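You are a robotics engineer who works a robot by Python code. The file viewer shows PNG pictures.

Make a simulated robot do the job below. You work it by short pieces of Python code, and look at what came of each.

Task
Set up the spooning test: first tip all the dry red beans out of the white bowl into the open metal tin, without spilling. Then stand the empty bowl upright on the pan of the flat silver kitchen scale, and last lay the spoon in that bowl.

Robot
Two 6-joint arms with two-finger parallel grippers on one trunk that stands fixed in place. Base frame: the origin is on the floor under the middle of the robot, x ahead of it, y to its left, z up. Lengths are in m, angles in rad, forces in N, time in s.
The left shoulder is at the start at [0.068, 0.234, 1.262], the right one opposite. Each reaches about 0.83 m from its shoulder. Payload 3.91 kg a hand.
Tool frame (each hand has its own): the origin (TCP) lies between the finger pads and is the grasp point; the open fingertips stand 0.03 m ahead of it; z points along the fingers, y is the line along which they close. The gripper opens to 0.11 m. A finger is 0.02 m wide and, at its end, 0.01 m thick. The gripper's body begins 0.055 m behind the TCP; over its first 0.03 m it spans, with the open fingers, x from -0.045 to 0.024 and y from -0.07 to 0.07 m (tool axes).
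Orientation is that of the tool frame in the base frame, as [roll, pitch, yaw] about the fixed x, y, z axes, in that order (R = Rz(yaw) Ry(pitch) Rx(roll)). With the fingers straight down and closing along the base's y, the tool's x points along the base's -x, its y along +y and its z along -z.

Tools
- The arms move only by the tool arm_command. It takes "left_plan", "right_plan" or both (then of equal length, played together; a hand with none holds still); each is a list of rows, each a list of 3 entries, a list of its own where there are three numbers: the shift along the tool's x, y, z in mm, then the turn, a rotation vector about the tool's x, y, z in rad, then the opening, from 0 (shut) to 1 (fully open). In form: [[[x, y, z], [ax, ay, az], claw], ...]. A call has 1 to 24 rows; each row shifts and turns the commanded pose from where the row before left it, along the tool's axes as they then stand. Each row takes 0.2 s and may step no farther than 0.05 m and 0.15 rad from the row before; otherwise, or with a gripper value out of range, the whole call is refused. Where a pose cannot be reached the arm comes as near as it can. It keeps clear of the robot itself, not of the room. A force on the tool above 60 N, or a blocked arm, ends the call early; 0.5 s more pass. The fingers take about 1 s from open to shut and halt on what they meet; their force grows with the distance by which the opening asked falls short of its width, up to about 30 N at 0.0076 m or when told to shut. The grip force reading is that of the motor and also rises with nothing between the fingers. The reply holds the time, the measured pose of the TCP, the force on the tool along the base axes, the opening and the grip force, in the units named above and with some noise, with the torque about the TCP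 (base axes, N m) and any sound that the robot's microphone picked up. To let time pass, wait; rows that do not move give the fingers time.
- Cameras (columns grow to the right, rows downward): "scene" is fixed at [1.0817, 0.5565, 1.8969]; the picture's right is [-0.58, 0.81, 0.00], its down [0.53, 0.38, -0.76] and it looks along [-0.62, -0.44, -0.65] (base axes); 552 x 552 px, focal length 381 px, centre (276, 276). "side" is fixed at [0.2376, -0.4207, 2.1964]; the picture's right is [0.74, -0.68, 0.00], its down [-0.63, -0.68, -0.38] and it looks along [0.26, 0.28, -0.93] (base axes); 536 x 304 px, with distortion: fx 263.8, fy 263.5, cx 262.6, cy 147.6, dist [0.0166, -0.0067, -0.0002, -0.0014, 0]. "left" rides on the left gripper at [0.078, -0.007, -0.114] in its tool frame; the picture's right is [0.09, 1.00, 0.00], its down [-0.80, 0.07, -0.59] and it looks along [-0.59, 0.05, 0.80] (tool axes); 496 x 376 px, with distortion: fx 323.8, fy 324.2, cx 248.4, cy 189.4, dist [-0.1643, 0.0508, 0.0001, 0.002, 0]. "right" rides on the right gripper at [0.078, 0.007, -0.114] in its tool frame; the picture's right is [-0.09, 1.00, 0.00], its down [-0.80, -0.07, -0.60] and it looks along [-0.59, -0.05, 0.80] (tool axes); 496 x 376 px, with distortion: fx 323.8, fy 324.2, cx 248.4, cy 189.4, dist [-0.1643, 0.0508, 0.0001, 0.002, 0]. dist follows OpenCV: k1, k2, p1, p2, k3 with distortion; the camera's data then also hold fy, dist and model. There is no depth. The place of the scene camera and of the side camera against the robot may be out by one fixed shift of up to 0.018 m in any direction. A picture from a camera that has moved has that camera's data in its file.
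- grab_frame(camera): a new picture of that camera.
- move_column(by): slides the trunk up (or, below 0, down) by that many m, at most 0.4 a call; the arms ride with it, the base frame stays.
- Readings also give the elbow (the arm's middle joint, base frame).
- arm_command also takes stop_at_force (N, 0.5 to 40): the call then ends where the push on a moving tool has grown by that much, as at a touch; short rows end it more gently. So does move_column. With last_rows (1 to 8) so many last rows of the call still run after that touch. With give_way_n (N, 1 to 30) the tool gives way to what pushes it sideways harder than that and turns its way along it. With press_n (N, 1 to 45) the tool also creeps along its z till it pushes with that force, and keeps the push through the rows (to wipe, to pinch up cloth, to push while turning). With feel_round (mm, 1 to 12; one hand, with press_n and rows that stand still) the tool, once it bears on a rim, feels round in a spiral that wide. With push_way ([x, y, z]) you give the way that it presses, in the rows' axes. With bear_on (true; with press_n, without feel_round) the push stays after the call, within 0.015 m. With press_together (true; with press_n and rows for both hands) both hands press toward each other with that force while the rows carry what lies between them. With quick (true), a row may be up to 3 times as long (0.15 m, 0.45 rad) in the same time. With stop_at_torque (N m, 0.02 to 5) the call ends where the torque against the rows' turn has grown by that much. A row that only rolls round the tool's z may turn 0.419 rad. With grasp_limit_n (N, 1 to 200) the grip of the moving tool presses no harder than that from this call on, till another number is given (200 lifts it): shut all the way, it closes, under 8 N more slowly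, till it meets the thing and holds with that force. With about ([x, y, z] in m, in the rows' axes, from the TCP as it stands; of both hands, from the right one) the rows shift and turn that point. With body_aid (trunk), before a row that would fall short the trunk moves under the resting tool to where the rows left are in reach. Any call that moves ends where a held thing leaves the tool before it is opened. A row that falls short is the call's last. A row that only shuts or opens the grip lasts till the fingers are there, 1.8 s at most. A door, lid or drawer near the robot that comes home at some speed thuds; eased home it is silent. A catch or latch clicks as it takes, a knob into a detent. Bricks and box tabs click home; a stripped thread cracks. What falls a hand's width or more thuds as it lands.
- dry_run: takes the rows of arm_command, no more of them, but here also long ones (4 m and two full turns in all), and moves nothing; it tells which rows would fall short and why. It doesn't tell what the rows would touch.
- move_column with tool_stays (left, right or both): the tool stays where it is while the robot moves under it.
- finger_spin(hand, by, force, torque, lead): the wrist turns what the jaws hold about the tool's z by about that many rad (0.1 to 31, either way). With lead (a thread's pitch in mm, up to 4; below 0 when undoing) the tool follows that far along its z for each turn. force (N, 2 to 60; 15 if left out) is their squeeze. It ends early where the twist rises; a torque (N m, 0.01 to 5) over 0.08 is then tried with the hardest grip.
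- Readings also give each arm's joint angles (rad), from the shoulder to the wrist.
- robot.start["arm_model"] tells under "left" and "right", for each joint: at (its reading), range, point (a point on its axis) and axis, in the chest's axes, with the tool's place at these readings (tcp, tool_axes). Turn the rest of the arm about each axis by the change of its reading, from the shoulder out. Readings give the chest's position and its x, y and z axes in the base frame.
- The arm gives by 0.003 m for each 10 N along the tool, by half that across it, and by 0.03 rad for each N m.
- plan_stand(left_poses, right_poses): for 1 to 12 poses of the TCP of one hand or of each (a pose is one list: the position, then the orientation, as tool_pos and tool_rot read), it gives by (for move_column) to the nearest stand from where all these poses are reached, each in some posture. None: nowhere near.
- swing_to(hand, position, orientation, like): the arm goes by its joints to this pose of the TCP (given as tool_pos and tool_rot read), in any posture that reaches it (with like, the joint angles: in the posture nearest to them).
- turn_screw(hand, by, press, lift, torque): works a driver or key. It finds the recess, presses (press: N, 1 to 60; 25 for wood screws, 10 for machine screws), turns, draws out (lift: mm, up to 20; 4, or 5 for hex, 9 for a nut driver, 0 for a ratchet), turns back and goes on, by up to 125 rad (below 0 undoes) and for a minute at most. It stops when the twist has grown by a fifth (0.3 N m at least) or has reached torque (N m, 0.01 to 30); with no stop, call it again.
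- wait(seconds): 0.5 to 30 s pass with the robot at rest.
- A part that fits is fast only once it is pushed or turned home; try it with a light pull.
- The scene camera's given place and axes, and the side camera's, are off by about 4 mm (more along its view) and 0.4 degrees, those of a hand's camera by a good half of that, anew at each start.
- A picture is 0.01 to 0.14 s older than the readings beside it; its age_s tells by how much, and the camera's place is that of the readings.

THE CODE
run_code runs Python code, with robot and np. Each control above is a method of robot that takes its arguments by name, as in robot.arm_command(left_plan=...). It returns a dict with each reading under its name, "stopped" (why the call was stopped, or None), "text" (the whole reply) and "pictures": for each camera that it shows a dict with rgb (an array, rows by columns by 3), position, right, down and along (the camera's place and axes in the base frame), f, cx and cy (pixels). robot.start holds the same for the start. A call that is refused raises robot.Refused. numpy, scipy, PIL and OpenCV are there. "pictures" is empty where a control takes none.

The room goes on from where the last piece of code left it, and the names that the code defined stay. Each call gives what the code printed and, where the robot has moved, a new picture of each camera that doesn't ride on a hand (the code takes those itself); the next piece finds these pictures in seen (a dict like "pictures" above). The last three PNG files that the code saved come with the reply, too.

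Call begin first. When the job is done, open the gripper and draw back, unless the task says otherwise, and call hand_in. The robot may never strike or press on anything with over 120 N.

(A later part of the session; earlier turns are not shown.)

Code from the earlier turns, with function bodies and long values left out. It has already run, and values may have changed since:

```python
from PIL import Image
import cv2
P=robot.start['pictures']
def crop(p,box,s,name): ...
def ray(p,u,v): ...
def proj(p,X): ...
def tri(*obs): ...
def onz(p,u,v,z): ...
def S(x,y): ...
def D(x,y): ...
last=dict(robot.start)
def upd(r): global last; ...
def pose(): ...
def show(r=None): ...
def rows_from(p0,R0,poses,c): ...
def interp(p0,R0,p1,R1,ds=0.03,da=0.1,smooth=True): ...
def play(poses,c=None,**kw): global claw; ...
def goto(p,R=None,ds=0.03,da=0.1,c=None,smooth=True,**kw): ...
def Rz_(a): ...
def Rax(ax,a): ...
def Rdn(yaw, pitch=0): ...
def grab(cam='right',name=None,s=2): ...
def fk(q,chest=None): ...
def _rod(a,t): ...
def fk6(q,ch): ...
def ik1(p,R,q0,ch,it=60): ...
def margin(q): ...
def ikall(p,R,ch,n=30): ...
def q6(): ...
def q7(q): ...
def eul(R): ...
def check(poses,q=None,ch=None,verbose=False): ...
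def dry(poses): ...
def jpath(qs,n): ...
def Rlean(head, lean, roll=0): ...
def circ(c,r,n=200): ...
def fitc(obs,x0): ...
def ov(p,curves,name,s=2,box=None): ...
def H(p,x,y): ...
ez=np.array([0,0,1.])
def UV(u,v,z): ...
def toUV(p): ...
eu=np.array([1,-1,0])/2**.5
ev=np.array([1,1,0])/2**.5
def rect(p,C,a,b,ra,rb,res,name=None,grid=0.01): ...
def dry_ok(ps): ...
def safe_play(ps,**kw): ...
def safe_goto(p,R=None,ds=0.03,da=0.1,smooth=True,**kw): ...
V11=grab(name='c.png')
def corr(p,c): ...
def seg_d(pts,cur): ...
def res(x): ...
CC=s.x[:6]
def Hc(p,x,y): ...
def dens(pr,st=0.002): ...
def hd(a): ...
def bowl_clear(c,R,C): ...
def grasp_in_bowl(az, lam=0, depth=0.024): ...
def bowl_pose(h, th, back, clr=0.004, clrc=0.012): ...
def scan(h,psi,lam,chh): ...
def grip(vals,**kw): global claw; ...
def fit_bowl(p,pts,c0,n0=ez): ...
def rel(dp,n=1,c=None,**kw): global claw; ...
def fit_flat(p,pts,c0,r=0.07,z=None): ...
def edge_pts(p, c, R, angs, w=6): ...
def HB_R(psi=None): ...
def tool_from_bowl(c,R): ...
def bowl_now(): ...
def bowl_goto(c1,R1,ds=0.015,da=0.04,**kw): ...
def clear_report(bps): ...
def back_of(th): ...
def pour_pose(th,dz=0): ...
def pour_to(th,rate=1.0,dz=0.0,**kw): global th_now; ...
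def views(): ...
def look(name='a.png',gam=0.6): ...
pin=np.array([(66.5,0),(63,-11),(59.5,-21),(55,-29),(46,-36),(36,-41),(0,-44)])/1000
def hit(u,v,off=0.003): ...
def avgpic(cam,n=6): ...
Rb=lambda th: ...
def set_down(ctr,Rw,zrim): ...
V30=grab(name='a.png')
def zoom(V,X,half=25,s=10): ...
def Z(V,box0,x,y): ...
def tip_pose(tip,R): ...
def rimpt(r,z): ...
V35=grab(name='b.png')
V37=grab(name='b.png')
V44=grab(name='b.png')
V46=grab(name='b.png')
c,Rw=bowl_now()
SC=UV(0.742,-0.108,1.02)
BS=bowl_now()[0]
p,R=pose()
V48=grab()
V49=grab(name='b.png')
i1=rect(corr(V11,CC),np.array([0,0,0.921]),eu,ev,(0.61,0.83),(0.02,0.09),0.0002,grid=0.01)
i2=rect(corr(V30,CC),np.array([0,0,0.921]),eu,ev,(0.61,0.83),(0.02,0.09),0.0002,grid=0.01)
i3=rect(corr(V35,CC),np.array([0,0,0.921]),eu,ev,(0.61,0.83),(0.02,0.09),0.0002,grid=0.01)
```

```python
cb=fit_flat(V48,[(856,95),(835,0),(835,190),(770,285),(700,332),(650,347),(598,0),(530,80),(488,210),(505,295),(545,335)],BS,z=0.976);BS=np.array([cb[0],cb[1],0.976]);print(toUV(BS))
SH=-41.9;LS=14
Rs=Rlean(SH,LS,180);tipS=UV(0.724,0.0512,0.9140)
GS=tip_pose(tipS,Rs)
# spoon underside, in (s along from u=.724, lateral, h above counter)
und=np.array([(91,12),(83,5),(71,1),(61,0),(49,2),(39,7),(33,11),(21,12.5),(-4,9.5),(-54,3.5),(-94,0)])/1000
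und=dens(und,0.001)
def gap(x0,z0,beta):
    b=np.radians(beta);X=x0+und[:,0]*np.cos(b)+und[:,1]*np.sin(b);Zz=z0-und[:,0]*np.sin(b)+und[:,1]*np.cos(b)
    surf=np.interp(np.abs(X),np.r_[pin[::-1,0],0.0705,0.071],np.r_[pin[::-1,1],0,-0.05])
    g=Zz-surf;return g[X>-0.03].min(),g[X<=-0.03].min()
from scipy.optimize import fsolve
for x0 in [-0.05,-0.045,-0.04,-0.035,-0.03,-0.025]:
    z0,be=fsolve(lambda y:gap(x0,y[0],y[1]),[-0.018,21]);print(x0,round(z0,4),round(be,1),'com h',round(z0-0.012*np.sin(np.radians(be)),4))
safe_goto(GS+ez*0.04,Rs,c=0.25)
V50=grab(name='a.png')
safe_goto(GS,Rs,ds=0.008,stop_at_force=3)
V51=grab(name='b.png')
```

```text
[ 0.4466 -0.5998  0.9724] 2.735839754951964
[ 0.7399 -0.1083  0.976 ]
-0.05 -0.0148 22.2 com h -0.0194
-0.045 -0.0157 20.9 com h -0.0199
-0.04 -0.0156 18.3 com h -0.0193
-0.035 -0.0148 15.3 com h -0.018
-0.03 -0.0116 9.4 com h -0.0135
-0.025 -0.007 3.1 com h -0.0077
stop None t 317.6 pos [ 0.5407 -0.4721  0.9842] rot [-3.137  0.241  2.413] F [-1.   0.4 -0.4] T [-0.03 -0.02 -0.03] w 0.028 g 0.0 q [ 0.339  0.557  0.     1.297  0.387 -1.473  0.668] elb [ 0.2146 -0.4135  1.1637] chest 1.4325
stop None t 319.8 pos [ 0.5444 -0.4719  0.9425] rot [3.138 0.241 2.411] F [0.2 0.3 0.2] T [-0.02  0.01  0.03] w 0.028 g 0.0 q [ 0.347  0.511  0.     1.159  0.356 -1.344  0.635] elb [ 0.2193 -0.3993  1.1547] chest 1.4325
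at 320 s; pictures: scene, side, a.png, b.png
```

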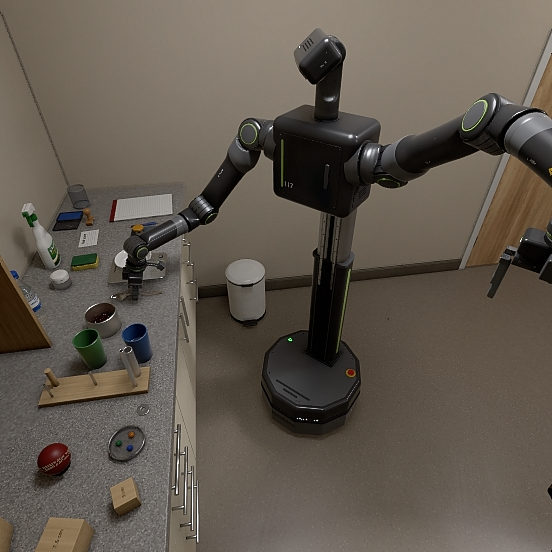

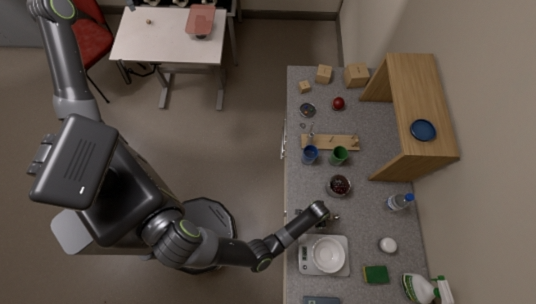

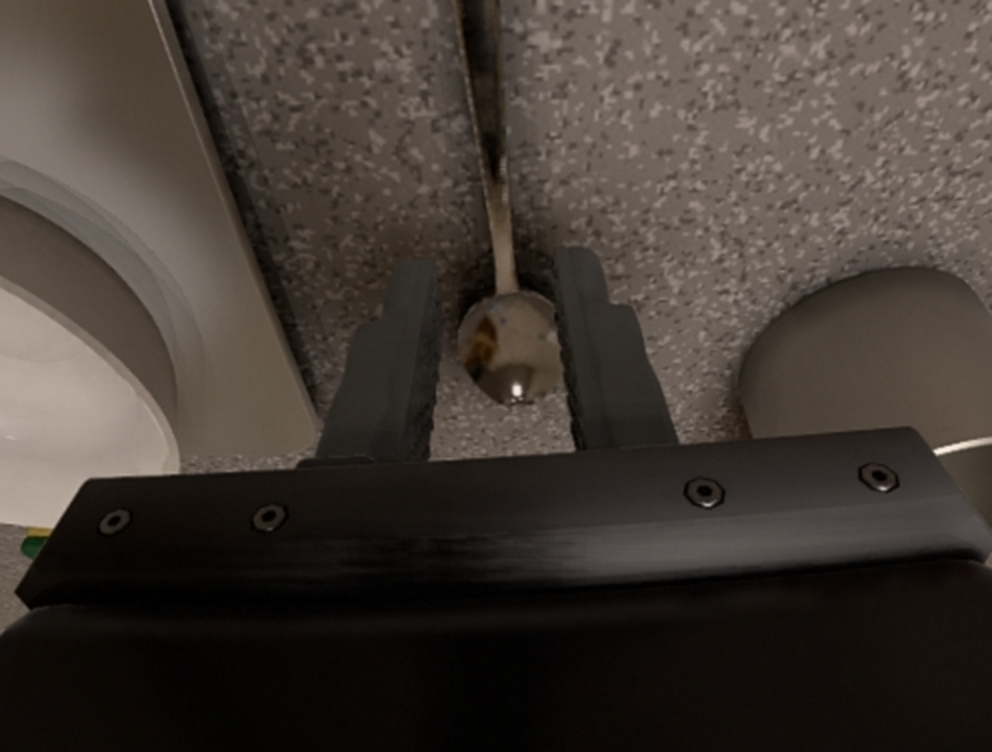

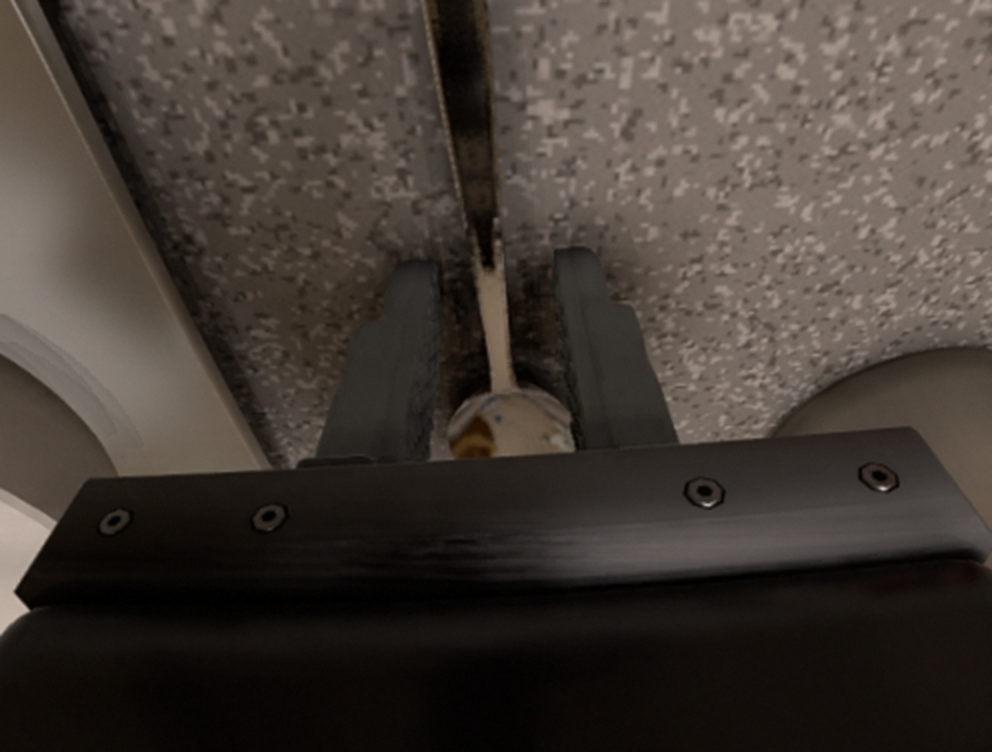

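```python
grip([0.17,0.12,0.12]);grip([0.08,0.08,0.08]);grip([0.0]*5)
PS=pose();V52=grab(name='a.png')
for i in range(3):
    r=rel([0,0,0.008],3)
r=upd(robot.wait(seconds=1.5));print(r['right_mean force'],r['right_wrist_torque'])
V53=grab(name='b.png');crop(avgpic('scene',3),(90,250,190,320),10,'c.png')
```

```text
stop None t 320.7 pos [ 0.5435 -0.4706  0.944 ] rot [-3.14   0.242  2.413] F [ 0.6 -0.7 -0.2] T [-0.02 -0.05  0.01] w 0.0129 g 0.1 q [ 0.346  0.511  0.     1.161  0.353 -1.346  0.635] elb [ 0.219  -0.3986  1.152 ] chest 1.4325
stop None t 321.9 pos [ 0.5446 -0.4718  0.9433] rot [3.135 0.244 2.41 ] F [-0.5  1.  -0.3] T [ 0.02 -0.03  0.01] w 0.0092 g 0.1 q [ 0.346  0.513  0.     1.159  0.36  -1.339  0.634] elb [ 0.2181 -0.4014  1.1532] chest 1.4325
stop None t 323.5 pos [ 0.5455 -0.4707  0.9432] rot [3.136 0.243 2.411] F [ 0.1 -0.1  0.5] T [0.01 0.02 0.01] w 0.006 g 30.2 q [ 0.346  0.511  0.     1.162  0.358 -1.342  0.635] elb [ 0.2181 -0.4014  1.1532] chest 1.4325
stop None t 324.4 pos [ 0.5449 -0.4709  0.9518] rot [3.135 0.244 2.41 ] F [-0.5 -0.7 -0.7] T [0.01 0.04 0.01] w 0.006 g 30.1 q [ 0.342  0.522  0.     1.189  0.367 -1.367  0.641] elb [ 0.2187 -0.4029  1.155 ] chest 1.4325
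stop None t 325.3 pos [ 0.5444 -0.4717  0.9599] rot [3.136 0.243 2.411] F [-0.2 -0.3 -0.2] T [-0.03  0.03 -0.01] w 0.006 g 29.7 q [ 0.342  0.531  0.     1.216  0.372 -1.393  0.648] elb [ 0.2211 -0.4055  1.1564] chest 1.4325
stop None t 326.2 pos [ 0.5444 -0.4705  0.9679] rot [3.136 0.243 2.411] F [ 1.2 -0.3  0.5] T [0.03 0.   0.02] w 0.006 g 30.0 q [ 0.339  0.539  0.     1.246  0.379 -1.419  0.656] elb [ 0.2134 -0.4065  1.1574] chest 1.4325
[-0.07, -0.03, -0.3] [-0.01, 0.06, 0.0]
at 328 s; pictures: scene, side, a.png, b.png, c.png
```

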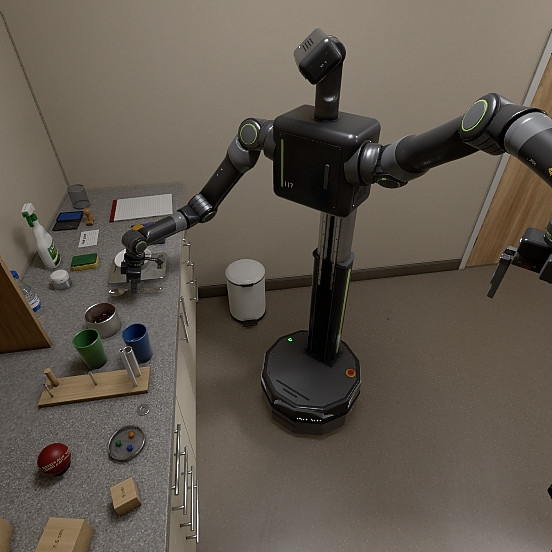

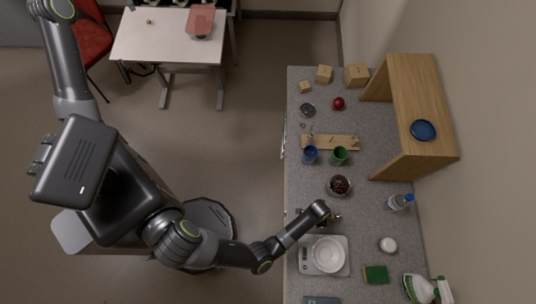

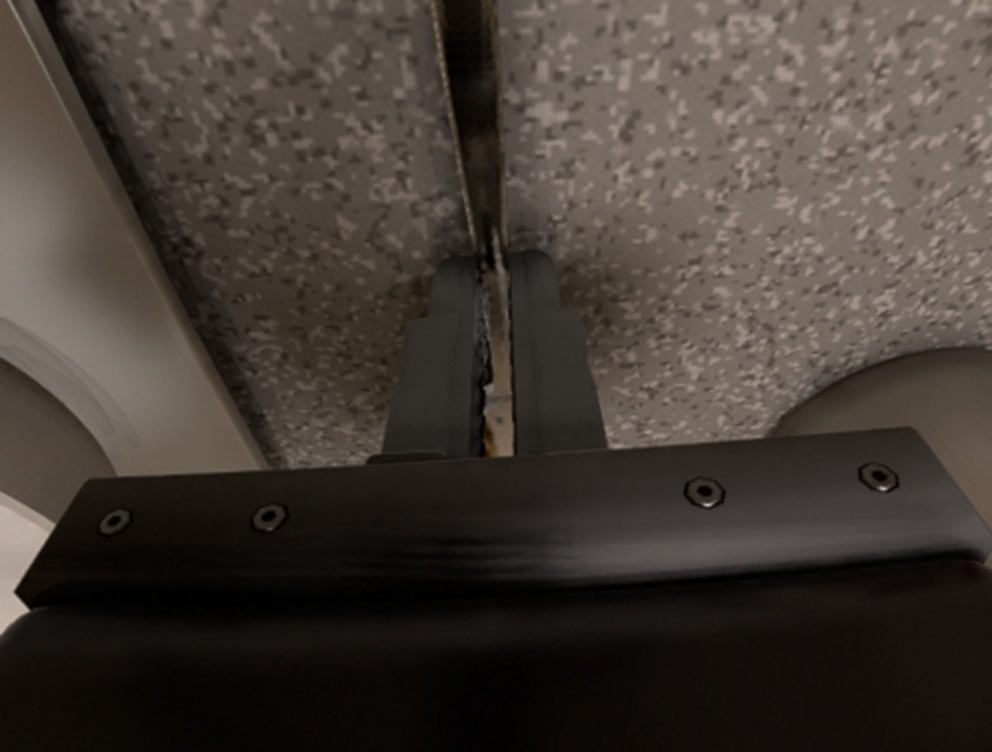

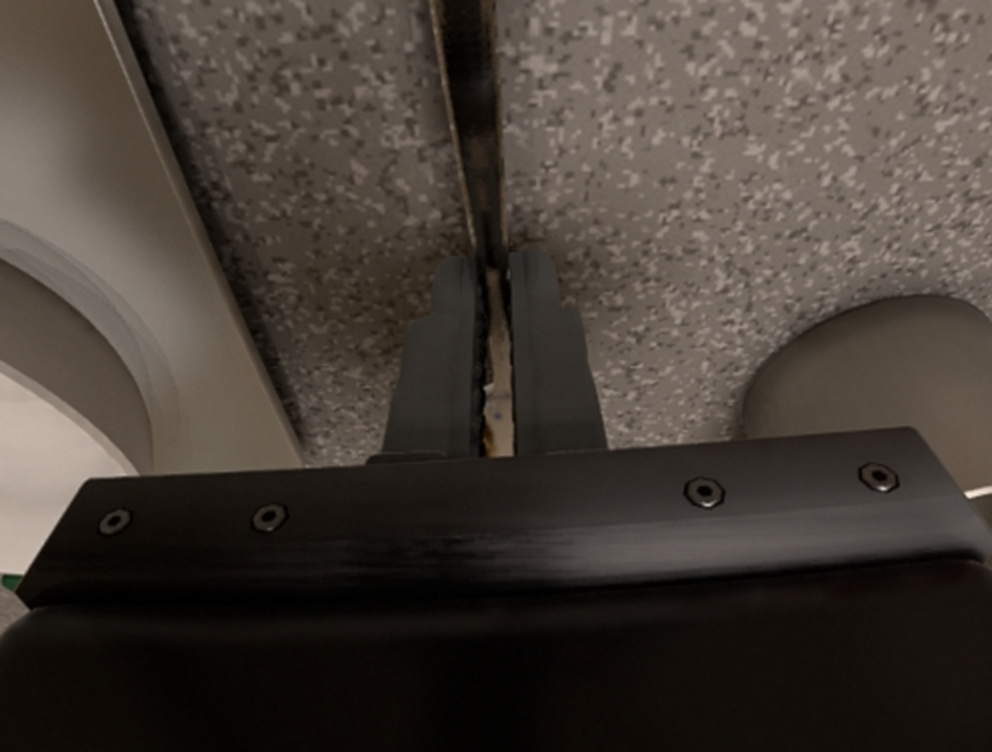

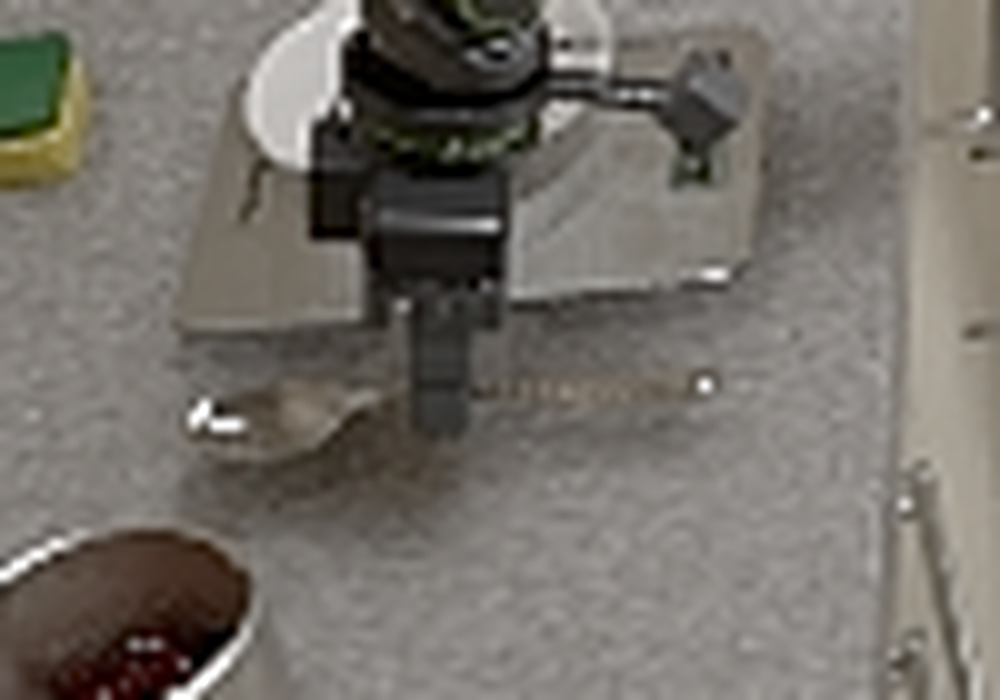

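```python
Os=UV(0.724,0.0512,0.909);Rs0=Rz_(SH)
rp=Rs0.T@(PS[0]-Os);rR=Rs0.T@PS[1]
def spoon_tool(x0,dz,beta):
    R=Rz_(SH)@Rax([0,1,0],beta);o=BS+hd(SH)*x0+ez*dz
    return o+R@rp,R@rR
X0,BE=-0.044,21.0
for dz in (0.05,0.0,-0.016):print(ik1(*spoon_tool(X0,dz,BE),q6(),last['chest position'][2]))
safe_goto(pose()[0]+ez*0.08,ds=0.015)
safe_goto(*spoon_tool(X0,0.05,10),ds=0.015,da=0.05)
safe_goto(*spoon_tool(X0,0.025,BE),ds=0.01,da=0.04)
V54=grab(name='a.png')
safe_goto(*spoon_tool(X0,-0.006,BE),ds=0.005,stop_at_force=2.5)
V55=grab(name='b.png');crop(avgpic('scene',3),(90,220,190,300),10,'c.png')
```

```text
(array([ 0.1843,  0.9889,  1.3139,  1.0406, -1.7099,  0.5687]), True)
(array([ 0.1926,  0.8984,  1.2005,  0.945 , -1.6324,  0.4913]), True)
(array([ 0.199 ,  0.8708,  1.157 ,  0.9168, -1.6037,  0.4647]), True)
stop None t 329.8 pos [ 0.5451 -0.4709  1.0482] rot [3.136 0.243 2.411] F [-0.3  0.3 -0.4] T [-0.02  0.01 -0.02] w 0.006 g 29.8 q [ 0.363  0.632  0.     1.442  0.466 -1.63   0.721] elb [ 0.2188 -0.4322  1.179 ] chest 1.4325
stop None t 334.0 pos [ 0.414  -0.5684  1.0607] rot [3.138 0.076 2.412] F [-0.1  0.1 -0.4] T [0.02 0.04 0.01] w 0.006 g 30.1 q [ 0.037  1.038  0.     1.538  0.99  -1.527  0.709] elb [ 0.109  -0.5359  1.2575] chest 1.4326
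stop None t 335.9 pos [ 0.4225 -0.5742  1.0346] rot [ 3.133 -0.127  2.413] F [ 0.5  0.1 -1. ] T [-0.02  0.05 -0.02] w 0.006 g 30.0 q [ 0.194  0.944  0.     1.257  0.995 -1.676  0.525] elb [ 0.1541 -0.5162  1.238 ] chest 1.4326
stop None t 338.3 pos [ 0.4193 -0.5747  1.0036] rot [ 3.133 -0.127  2.413] F [ 0.2 -1.3 -1.9] T [-0.02 -0.01 -0.01] w 0.006 g 29.6 q [ 0.192  0.894  0.     1.192  0.944 -1.621  0.482] elb [ 0.155  -0.5074  1.2232] chest 1.4326
at 338 s; pictures: scene, side, a.png, b.png, c.png
```

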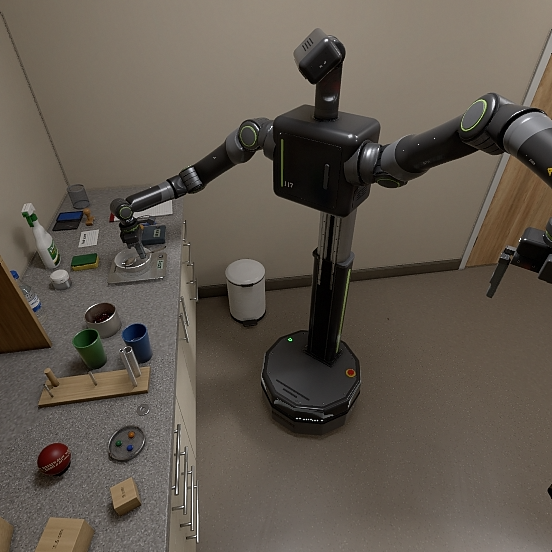

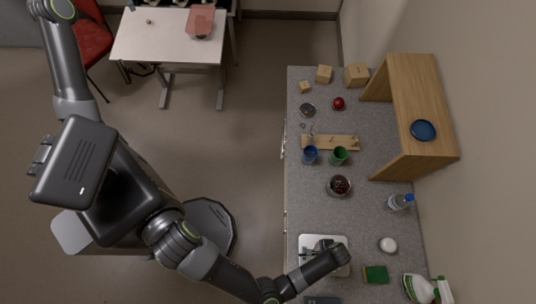

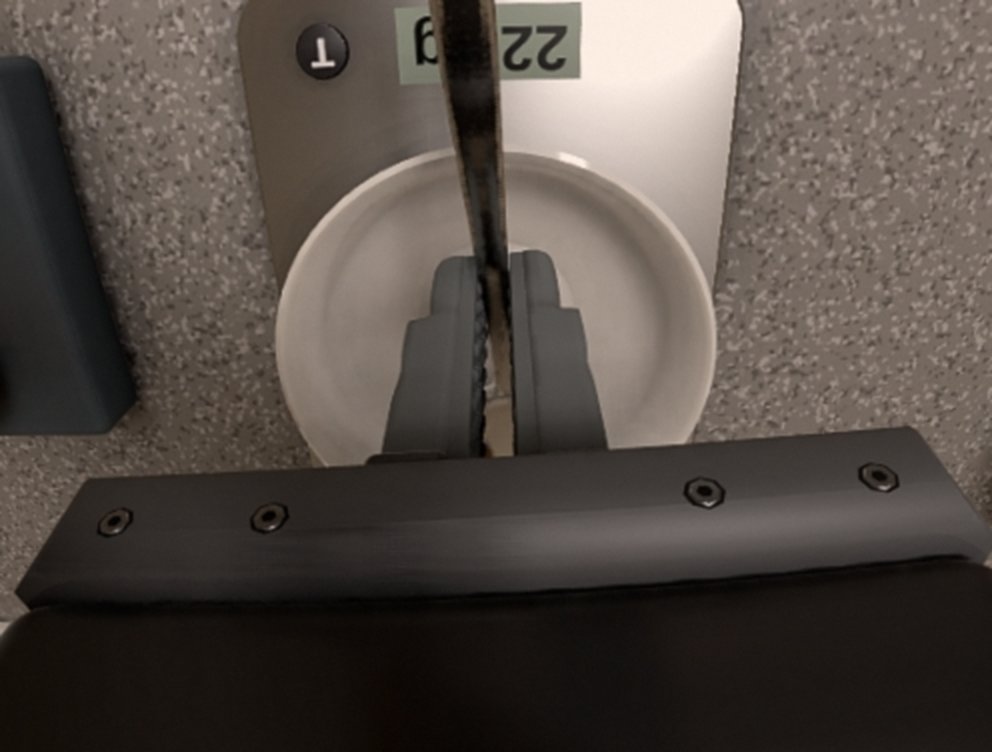

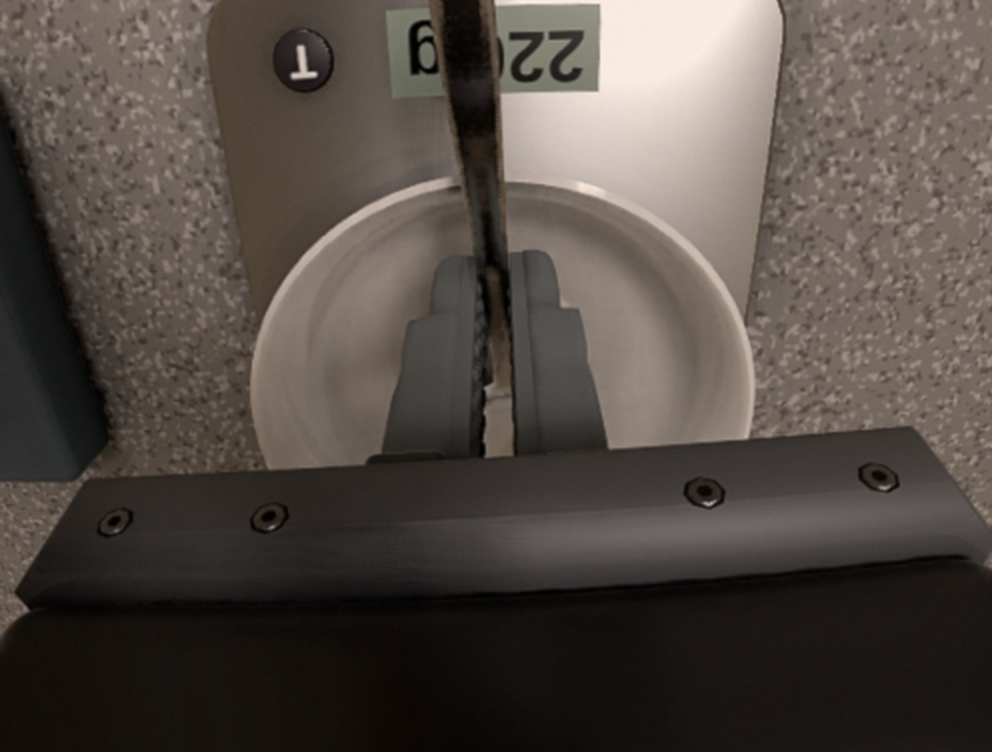

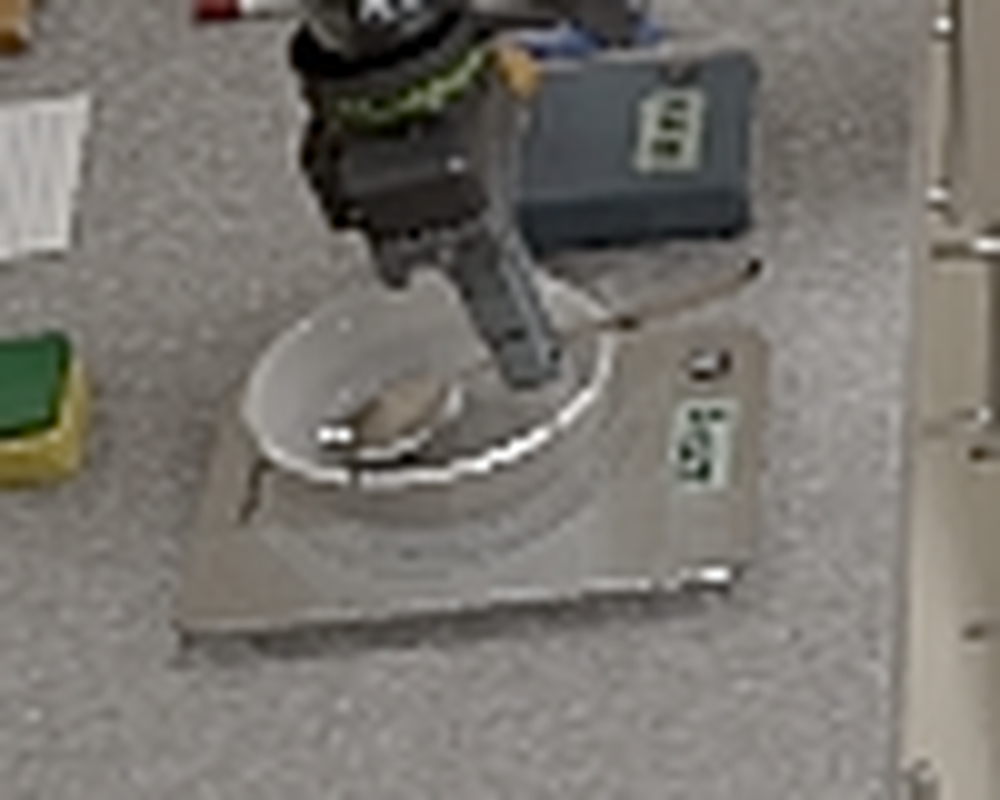

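```python
def disp(V):return cv2.cvtColor(np.ascontiguousarray(V['rgb']),cv2.COLOR_RGB2GRAY)
tpl=disp(V55)[12:46,253:297];tiles=[]
for i in range(14):
    rel([0,0,-0.001],1)
    r=upd(robot.wait(seconds=0.8));V=grab();g=disp(V)
    m=cv2.matchTemplate(g[0:60,235:320],tpl,cv2.TM_CCOEFF_NORMED);_,mv,_,ml=cv2.minMaxLoc(m)
    tiles.append(V['rgb'][0:60,185:315][::-1,::-1]);print('   ',i,r['right_mean force'],round(mv,3))
    if mv<0.87 or r['right_mean force'][2]>0.4:break
    tpl=g[ml[1]:ml[1]+34,235+ml[0]:235+ml[0]+44]
Image.fromarray(np.vstack(tiles)).resize((260,120*len(tiles))).save('b.png');grab(name='a.png');
```

```text
stop None t 338.8 pos [ 0.419  -0.5734  1.002 ] rot [ 3.133 -0.127  2.413] F [ 0.2  0.1 -0.9] T [ 0.01  0.   -0.02] w 0.006 g 30.2 q [ 0.192  0.894  0.     1.19   0.942 -1.62   0.48 ] elb [ 0.1577 -0.5029  1.2221] chest 1.4326
    0 [-0.13, 0.07, -0.61] 0.968
stop None t 340.1 pos [ 0.4189 -0.5748  1.0024] rot [ 3.133 -0.127  2.413] F [ 1.  -0.3  0.7] T [0.01 0.01 0.04] w 0.006 g 30.0 q [ 0.192  0.892  0.     1.189  0.942 -1.618  0.48 ] elb [ 0.1577 -0.5029  1.2221] chest 1.4326
    1 [0.23, -0.09, -0.64] 0.953
stop None t 341.4 pos [ 0.4196 -0.574   1.0018] rot [ 3.133 -0.127  2.413] F [-0.8 -0.1 -0.8] T [ 0.02  0.01 -0.01] w 0.006 g 29.9 q [ 0.192  0.888  0.     1.185  0.939 -1.618  0.478] elb [ 0.1576 -0.5038  1.221 ] chest 1.4326
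    2 [0.22, 0.15, -0.41] 0.975
stop None t 342.7 pos [ 0.4195 -0.5739  1.0014] rot [ 3.133 -0.126  2.413] F [-0.7  0.6 -0.3] T [-0.04  0.   -0.04] w 0.006 g 29.8 q [ 0.192  0.888  0.     1.185  0.937 -1.616  0.478] elb [ 0.1576 -0.5038  1.221 ] chest 1.4326
    3 [-0.01, 0.12, -0.11] 0.789
at 343 s; pictures: scene, side, b.png, a.png
```

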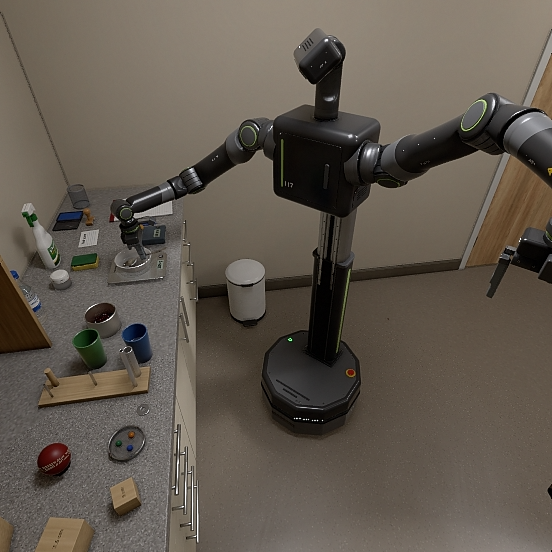

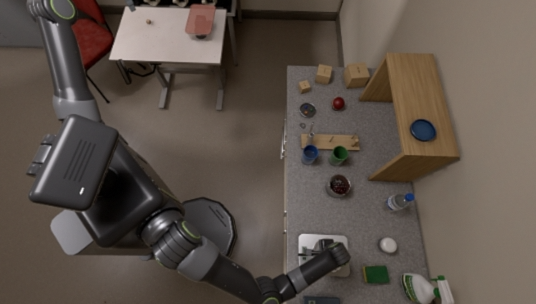

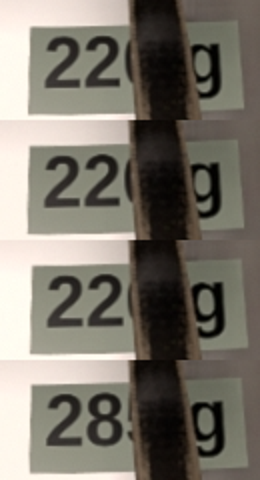

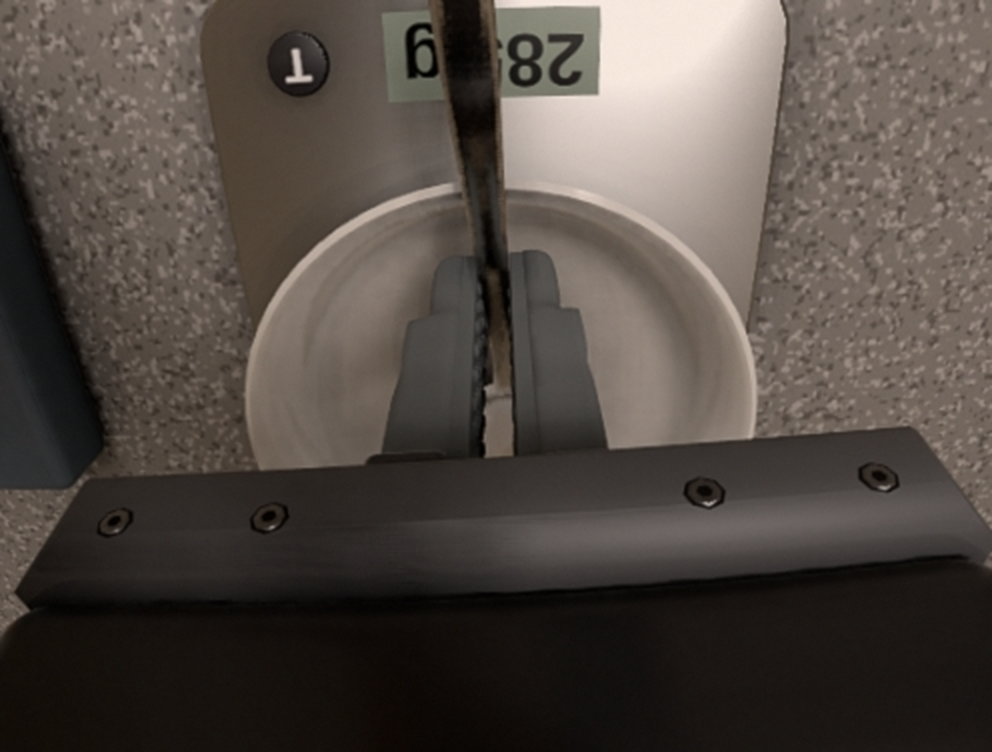

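```python
p,R=pose();Rsp=R@rR.T;o=p-Rsp@rp
head=o+Rsp@np.array([0.075,0,0.002]);ab=(R.T@(head-p)).tolist();axis=R.T@hd(SH+90)
print(toUV(head),head[2]-BS[2]);tiles=[]
for i in range(4):
    r=upd(robot.arm_command(right_plan=[[[0,0,0],(axis*np.radians(-0.3)).tolist(),0.0]]*2,about=ab));show()
    r=upd(robot.wait(seconds=1.0));V=grab();tiles.append(V['rgb'][0:60,185:315][::-1,::-1]);print('   ',r['right_mean force'],r['right_wrist_torque'])
    if r['right_mean force'][2]>0.6:break
Image.fromarray(np.vstack(tiles)).resize((260,120*len(tiles))).save('b.png');grab(name='a.png');
```

```text
[ 0.7655 -0.1078  0.9408] -0.0352146855214196
stop None t 344.1 pos [ 0.4196 -0.5736  0.9994] rot [ 3.139 -0.119  2.403] F [-0.6  0.3  0.4] T [-0.02 -0.02 -0.01] w 0.006 g 30.5 q [ 0.188  0.885  0.     1.192  0.932 -1.611  0.492] elb [ 0.156  -0.502   1.2196] chest 1.4326
    [-0.71, 0.3, 0.24] [-0.02, -0.01, -0.05]
stop None t 345.6 pos [ 0.4192 -0.5724  0.9979] rot [-3.141 -0.109  2.405] F [-0.3 -0.5 -0.7] T [-0.02 -0.03 -0.03] w 0.006 g 30.1 q [ 0.182  0.885  0.     1.204  0.927 -1.604  0.501] elb [ 0.1535 -0.5039  1.2196] chest 1.4326
    [-0.06, 0.3, -0.06] [-0.02, -0.01, 0.0]
stop None t 347.2 pos [ 0.4195 -0.5728  0.9978] rot [ 3.14  -0.094  2.409] F [-0.9  0.3  0. ] T [-0.01  0.02  0.03] w 0.006 g 30.6 q [ 0.169  0.887  0.     1.22   0.923 -1.59   0.503] elb [ 0.1477 -0.505   1.2184] chest 1.4326
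    [0.02, -0.01, -0.14] [0.04, -0.03, 0.01]
stop None t 348.7 pos [ 0.4198 -0.5723  0.9973] rot [ 3.141 -0.087  2.41 ] F [ 0.3 -0.2 -0.2] T [0.03 0.03 0.01] w 0.006 g 29.3 q [ 0.164  0.887  0.     1.232  0.92  -1.587  0.51 ] elb [ 0.1474 -0.503   1.2188] chest 1.4326
    [-0.03, -0.01, -0.24] [-0.01, 0.03, 0.01]
at 350 s; pictures: scene, side, b.png, a.png
```

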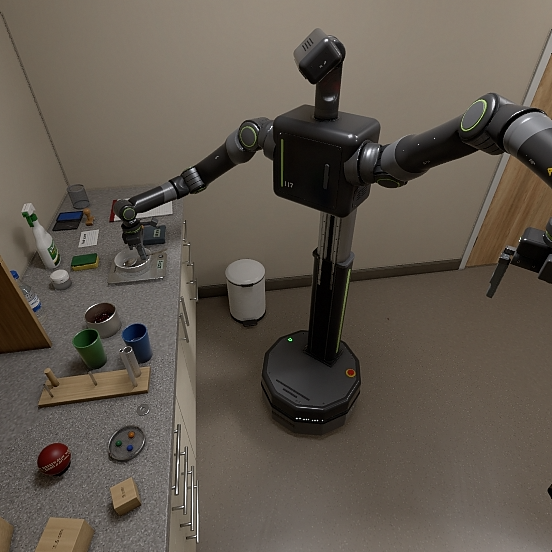

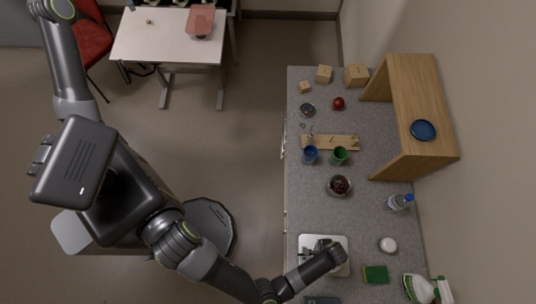

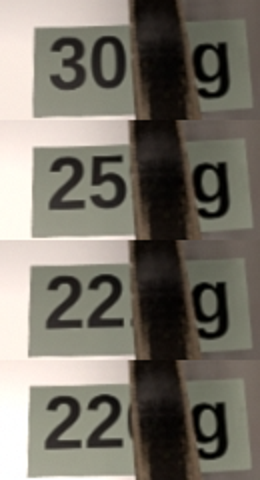

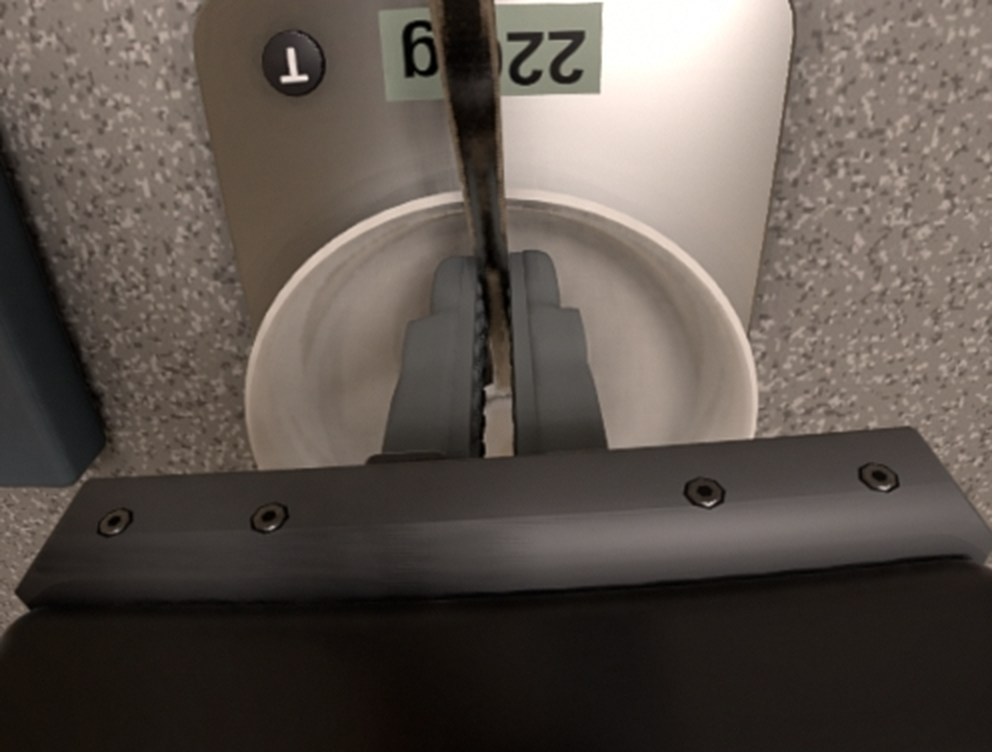

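```python
tpl=disp(grab())[12:46,251:295];tiles=[]
for i in range(6):
    rel([0,0,-0.0008],1)
    r=upd(robot.wait(seconds=0.9));V=grab();g=disp(V)
    m=cv2.matchTemplate(g[0:60,235:320],tpl,cv2.TM_CCOEFF_NORMED);_,mv,_,ml=cv2.minMaxLoc(m)
    tiles.append(V['rgb'][0:60,185:315][::-1,::-1]);print('   ',i,r['right_mean force'],round(mv,3))
    if mv<0.87 or r['right_mean force'][2]>0.4:break
grip([0.075,0.075,0.075]);grip([0.12,0.16,0.2,0.2])
r=upd(robot.wait(seconds=1.5));V=grab(name='a.png');tiles.append(V['rgb'][0:60,185:315][::-1,::-1])
Image.fromarray(np.vstack(tiles)).resize((260,120*len(tiles))).save('b.png');crop(avgpic('scene',3),(90,220,190,300),10,'c.png')
```

```text
stop None t 350.2 pos [ 0.4191 -0.572   0.9978] rot [ 3.141 -0.089  2.41 ] F [1.7 0.  0.7] T [0.   0.05 0.01] w 0.006 g 30.6 q [ 0.162  0.885  0.     1.23   0.92  -1.585  0.51 ] elb [ 0.1474 -0.503   1.2188] chest 1.4326
    0 [0.18, 0.04, 0.33] 0.6
stop None t 351.8 pos [ 0.4174 -0.5715  0.997 ] rot [ 3.136 -0.079  2.411] F [-0.4  0.6  0.3] T [ 0.01 -0.02  0.01] w 0.0083 g 0.0 q [ 0.154  0.888  0.     1.241  0.925 -1.573  0.513] elb [ 0.1454 -0.5059  1.2198] chest 1.4326
stop None t 353.2 pos [ 0.417  -0.5709  0.9969] rot [ 3.137 -0.082  2.411] F [ 0.1 -0.8 -0.5] T [-0.01  0.   -0.02] w 0.0222 g 0.1 q [ 0.155  0.888  0.     1.239  0.925 -1.576  0.513] elb [ 0.144  -0.5025  1.22  ] chest 1.4326
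at 355 s; pictures: scene, side, a.png, b.png, c.png
```

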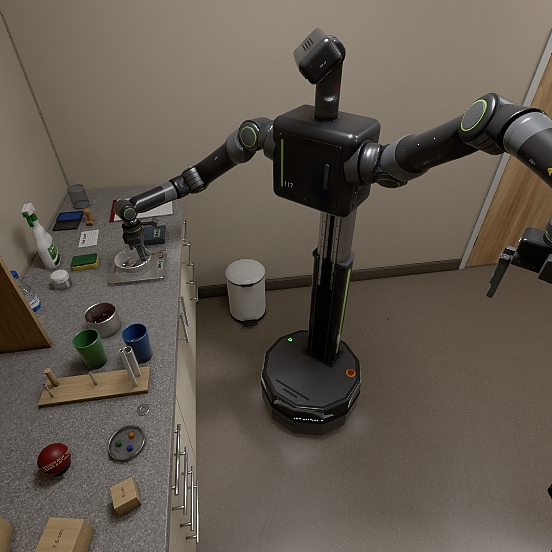

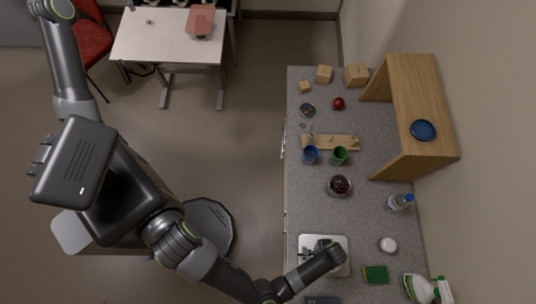

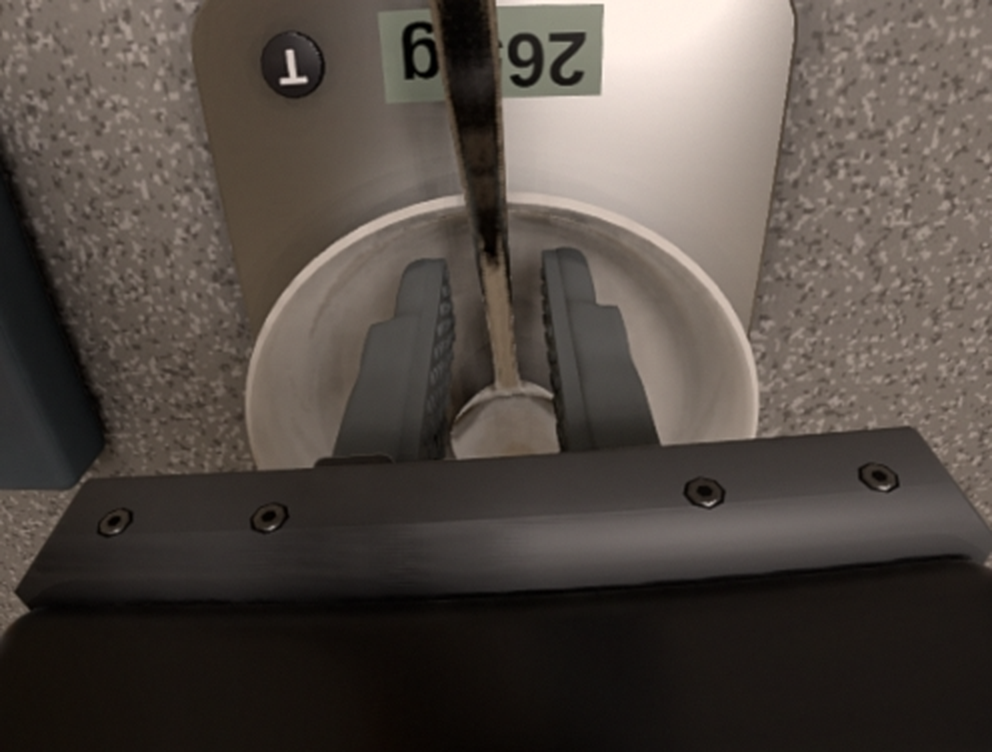

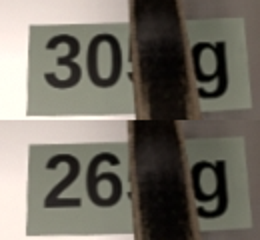

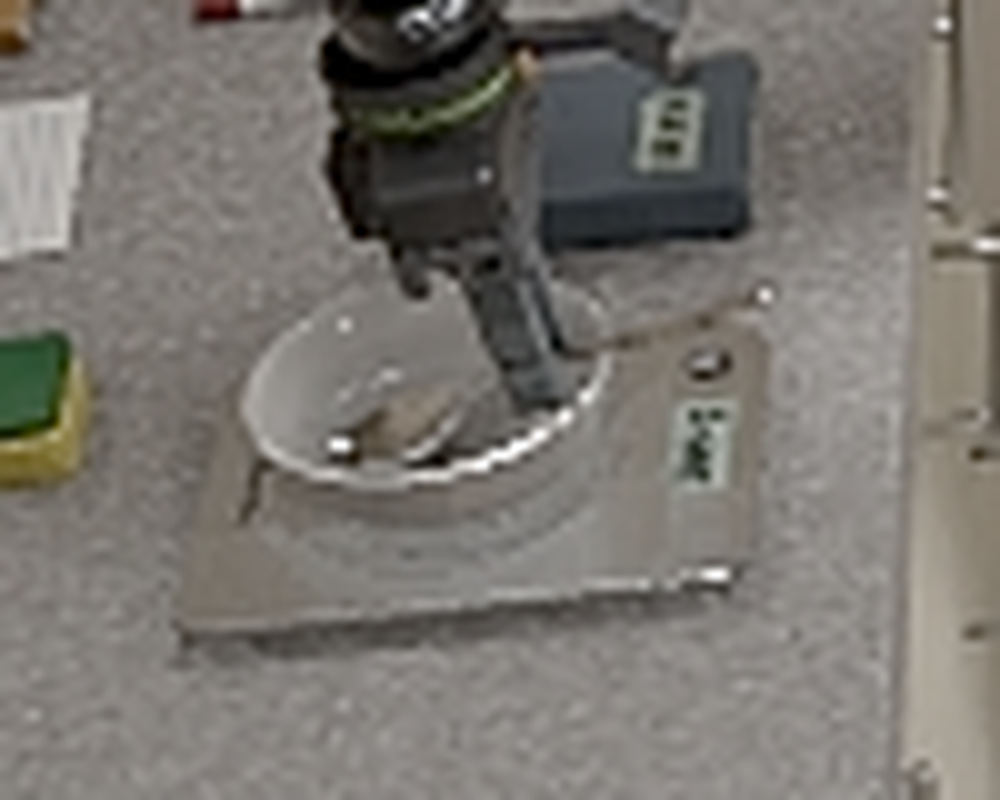

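```python
safe_goto(pose()[0]+ez*0.07,ds=0.012)
safe_goto(UV(0.69,-0.03,1.13),Rlean(-42,10,135),ds=0.02)
grip([0.6,1.0,1.0,1.0,1.0])
r=upd(robot.wait(seconds=3))
V60=grab(name='a.png')
safe_goto(UV(0.72,0.19,1.17),Rlean(-25,20,90),ds=0.025)
V61=grab(name='b.png')
safe_goto(UV(0.60,0.08,1.22),Rlean(-25,45,90),ds=0.025)
r=upd(robot.wait(seconds=2))
A=avgpic('scene',4);b0=dict(P['scene']);b0['rgb']=(255*(b0['rgb']/255.)**0.7).astype(np.uint8)
im=Image.new('RGB',(1200,1140))
for i,x in enumerate([b0,A]):im.paste(Image.fromarray(x['rgb']).crop((0,172,200,552)).resize((600,1140),Image.LANCZOS),(600*i,0))
im.save('c.png')
```

```text
stop None t 356.9 pos [ 0.4175 -0.5715  1.0666] rot [ 3.137 -0.082  2.411] F [-0.7 -0.3 -0.9] T [ 0.01 -0.01 -0.02] w 0.0222 g 0.0 q [ 0.143  1.021  0.     1.393  1.059 -1.677  0.62 ] elb [ 0.1358 -0.5321  1.2556] chest 1.4326
stop None t 359.8 pos [ 0.4674 -0.5074  1.1292] rot [3.022 0.127 1.613] F [-0.3  0.2  0.3] T [-0.01  0.02 -0.02] w 0.0222 g 0.1 q [ 0.218  0.967  0.     1.723  0.862 -1.759  1.672] elb [ 0.1592 -0.5199  1.2449] chest 1.4326
stop None t 362.0 pos [ 0.467  -0.5078  1.1296] rot [3.02  0.124 1.614] F [-0.5  0.2  0.6] T [-0.02 -0.03  0.02] w 0.11 g 0.1 q [ 0.218  0.97   0.     1.723  0.867 -1.756  1.672] elb [ 0.1592 -0.5199  1.2449] chest 1.4326
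stop None t 368.4 pos [ 0.6434 -0.3763  1.1691] rot [ 2.792 -0.001  1.134] F [-0.5  0.2  1. ] T [0.02 0.   0.04] w 0.11 g 0.1 q [ 0.689  0.476  0.     1.445  0.314 -1.817  2.059] elb [ 0.3243 -0.3714  1.2118] chest 1.4326
stop None t 371.7 pos [ 0.4823 -0.3667  1.2195] rot [2.361 0.003 1.136] F [-0.5  0.3  0.6] T [ 0.02 -0.03 -0.01] w 0.11 g 0.0 q [ 0.234  0.595  0.     2.337  0.206 -1.859  2.271] elb [ 0.1801 -0.4282  1.155 ] chest 1.4323
at 374 s; pictures: scene, side, a.png, b.png, c.png
```

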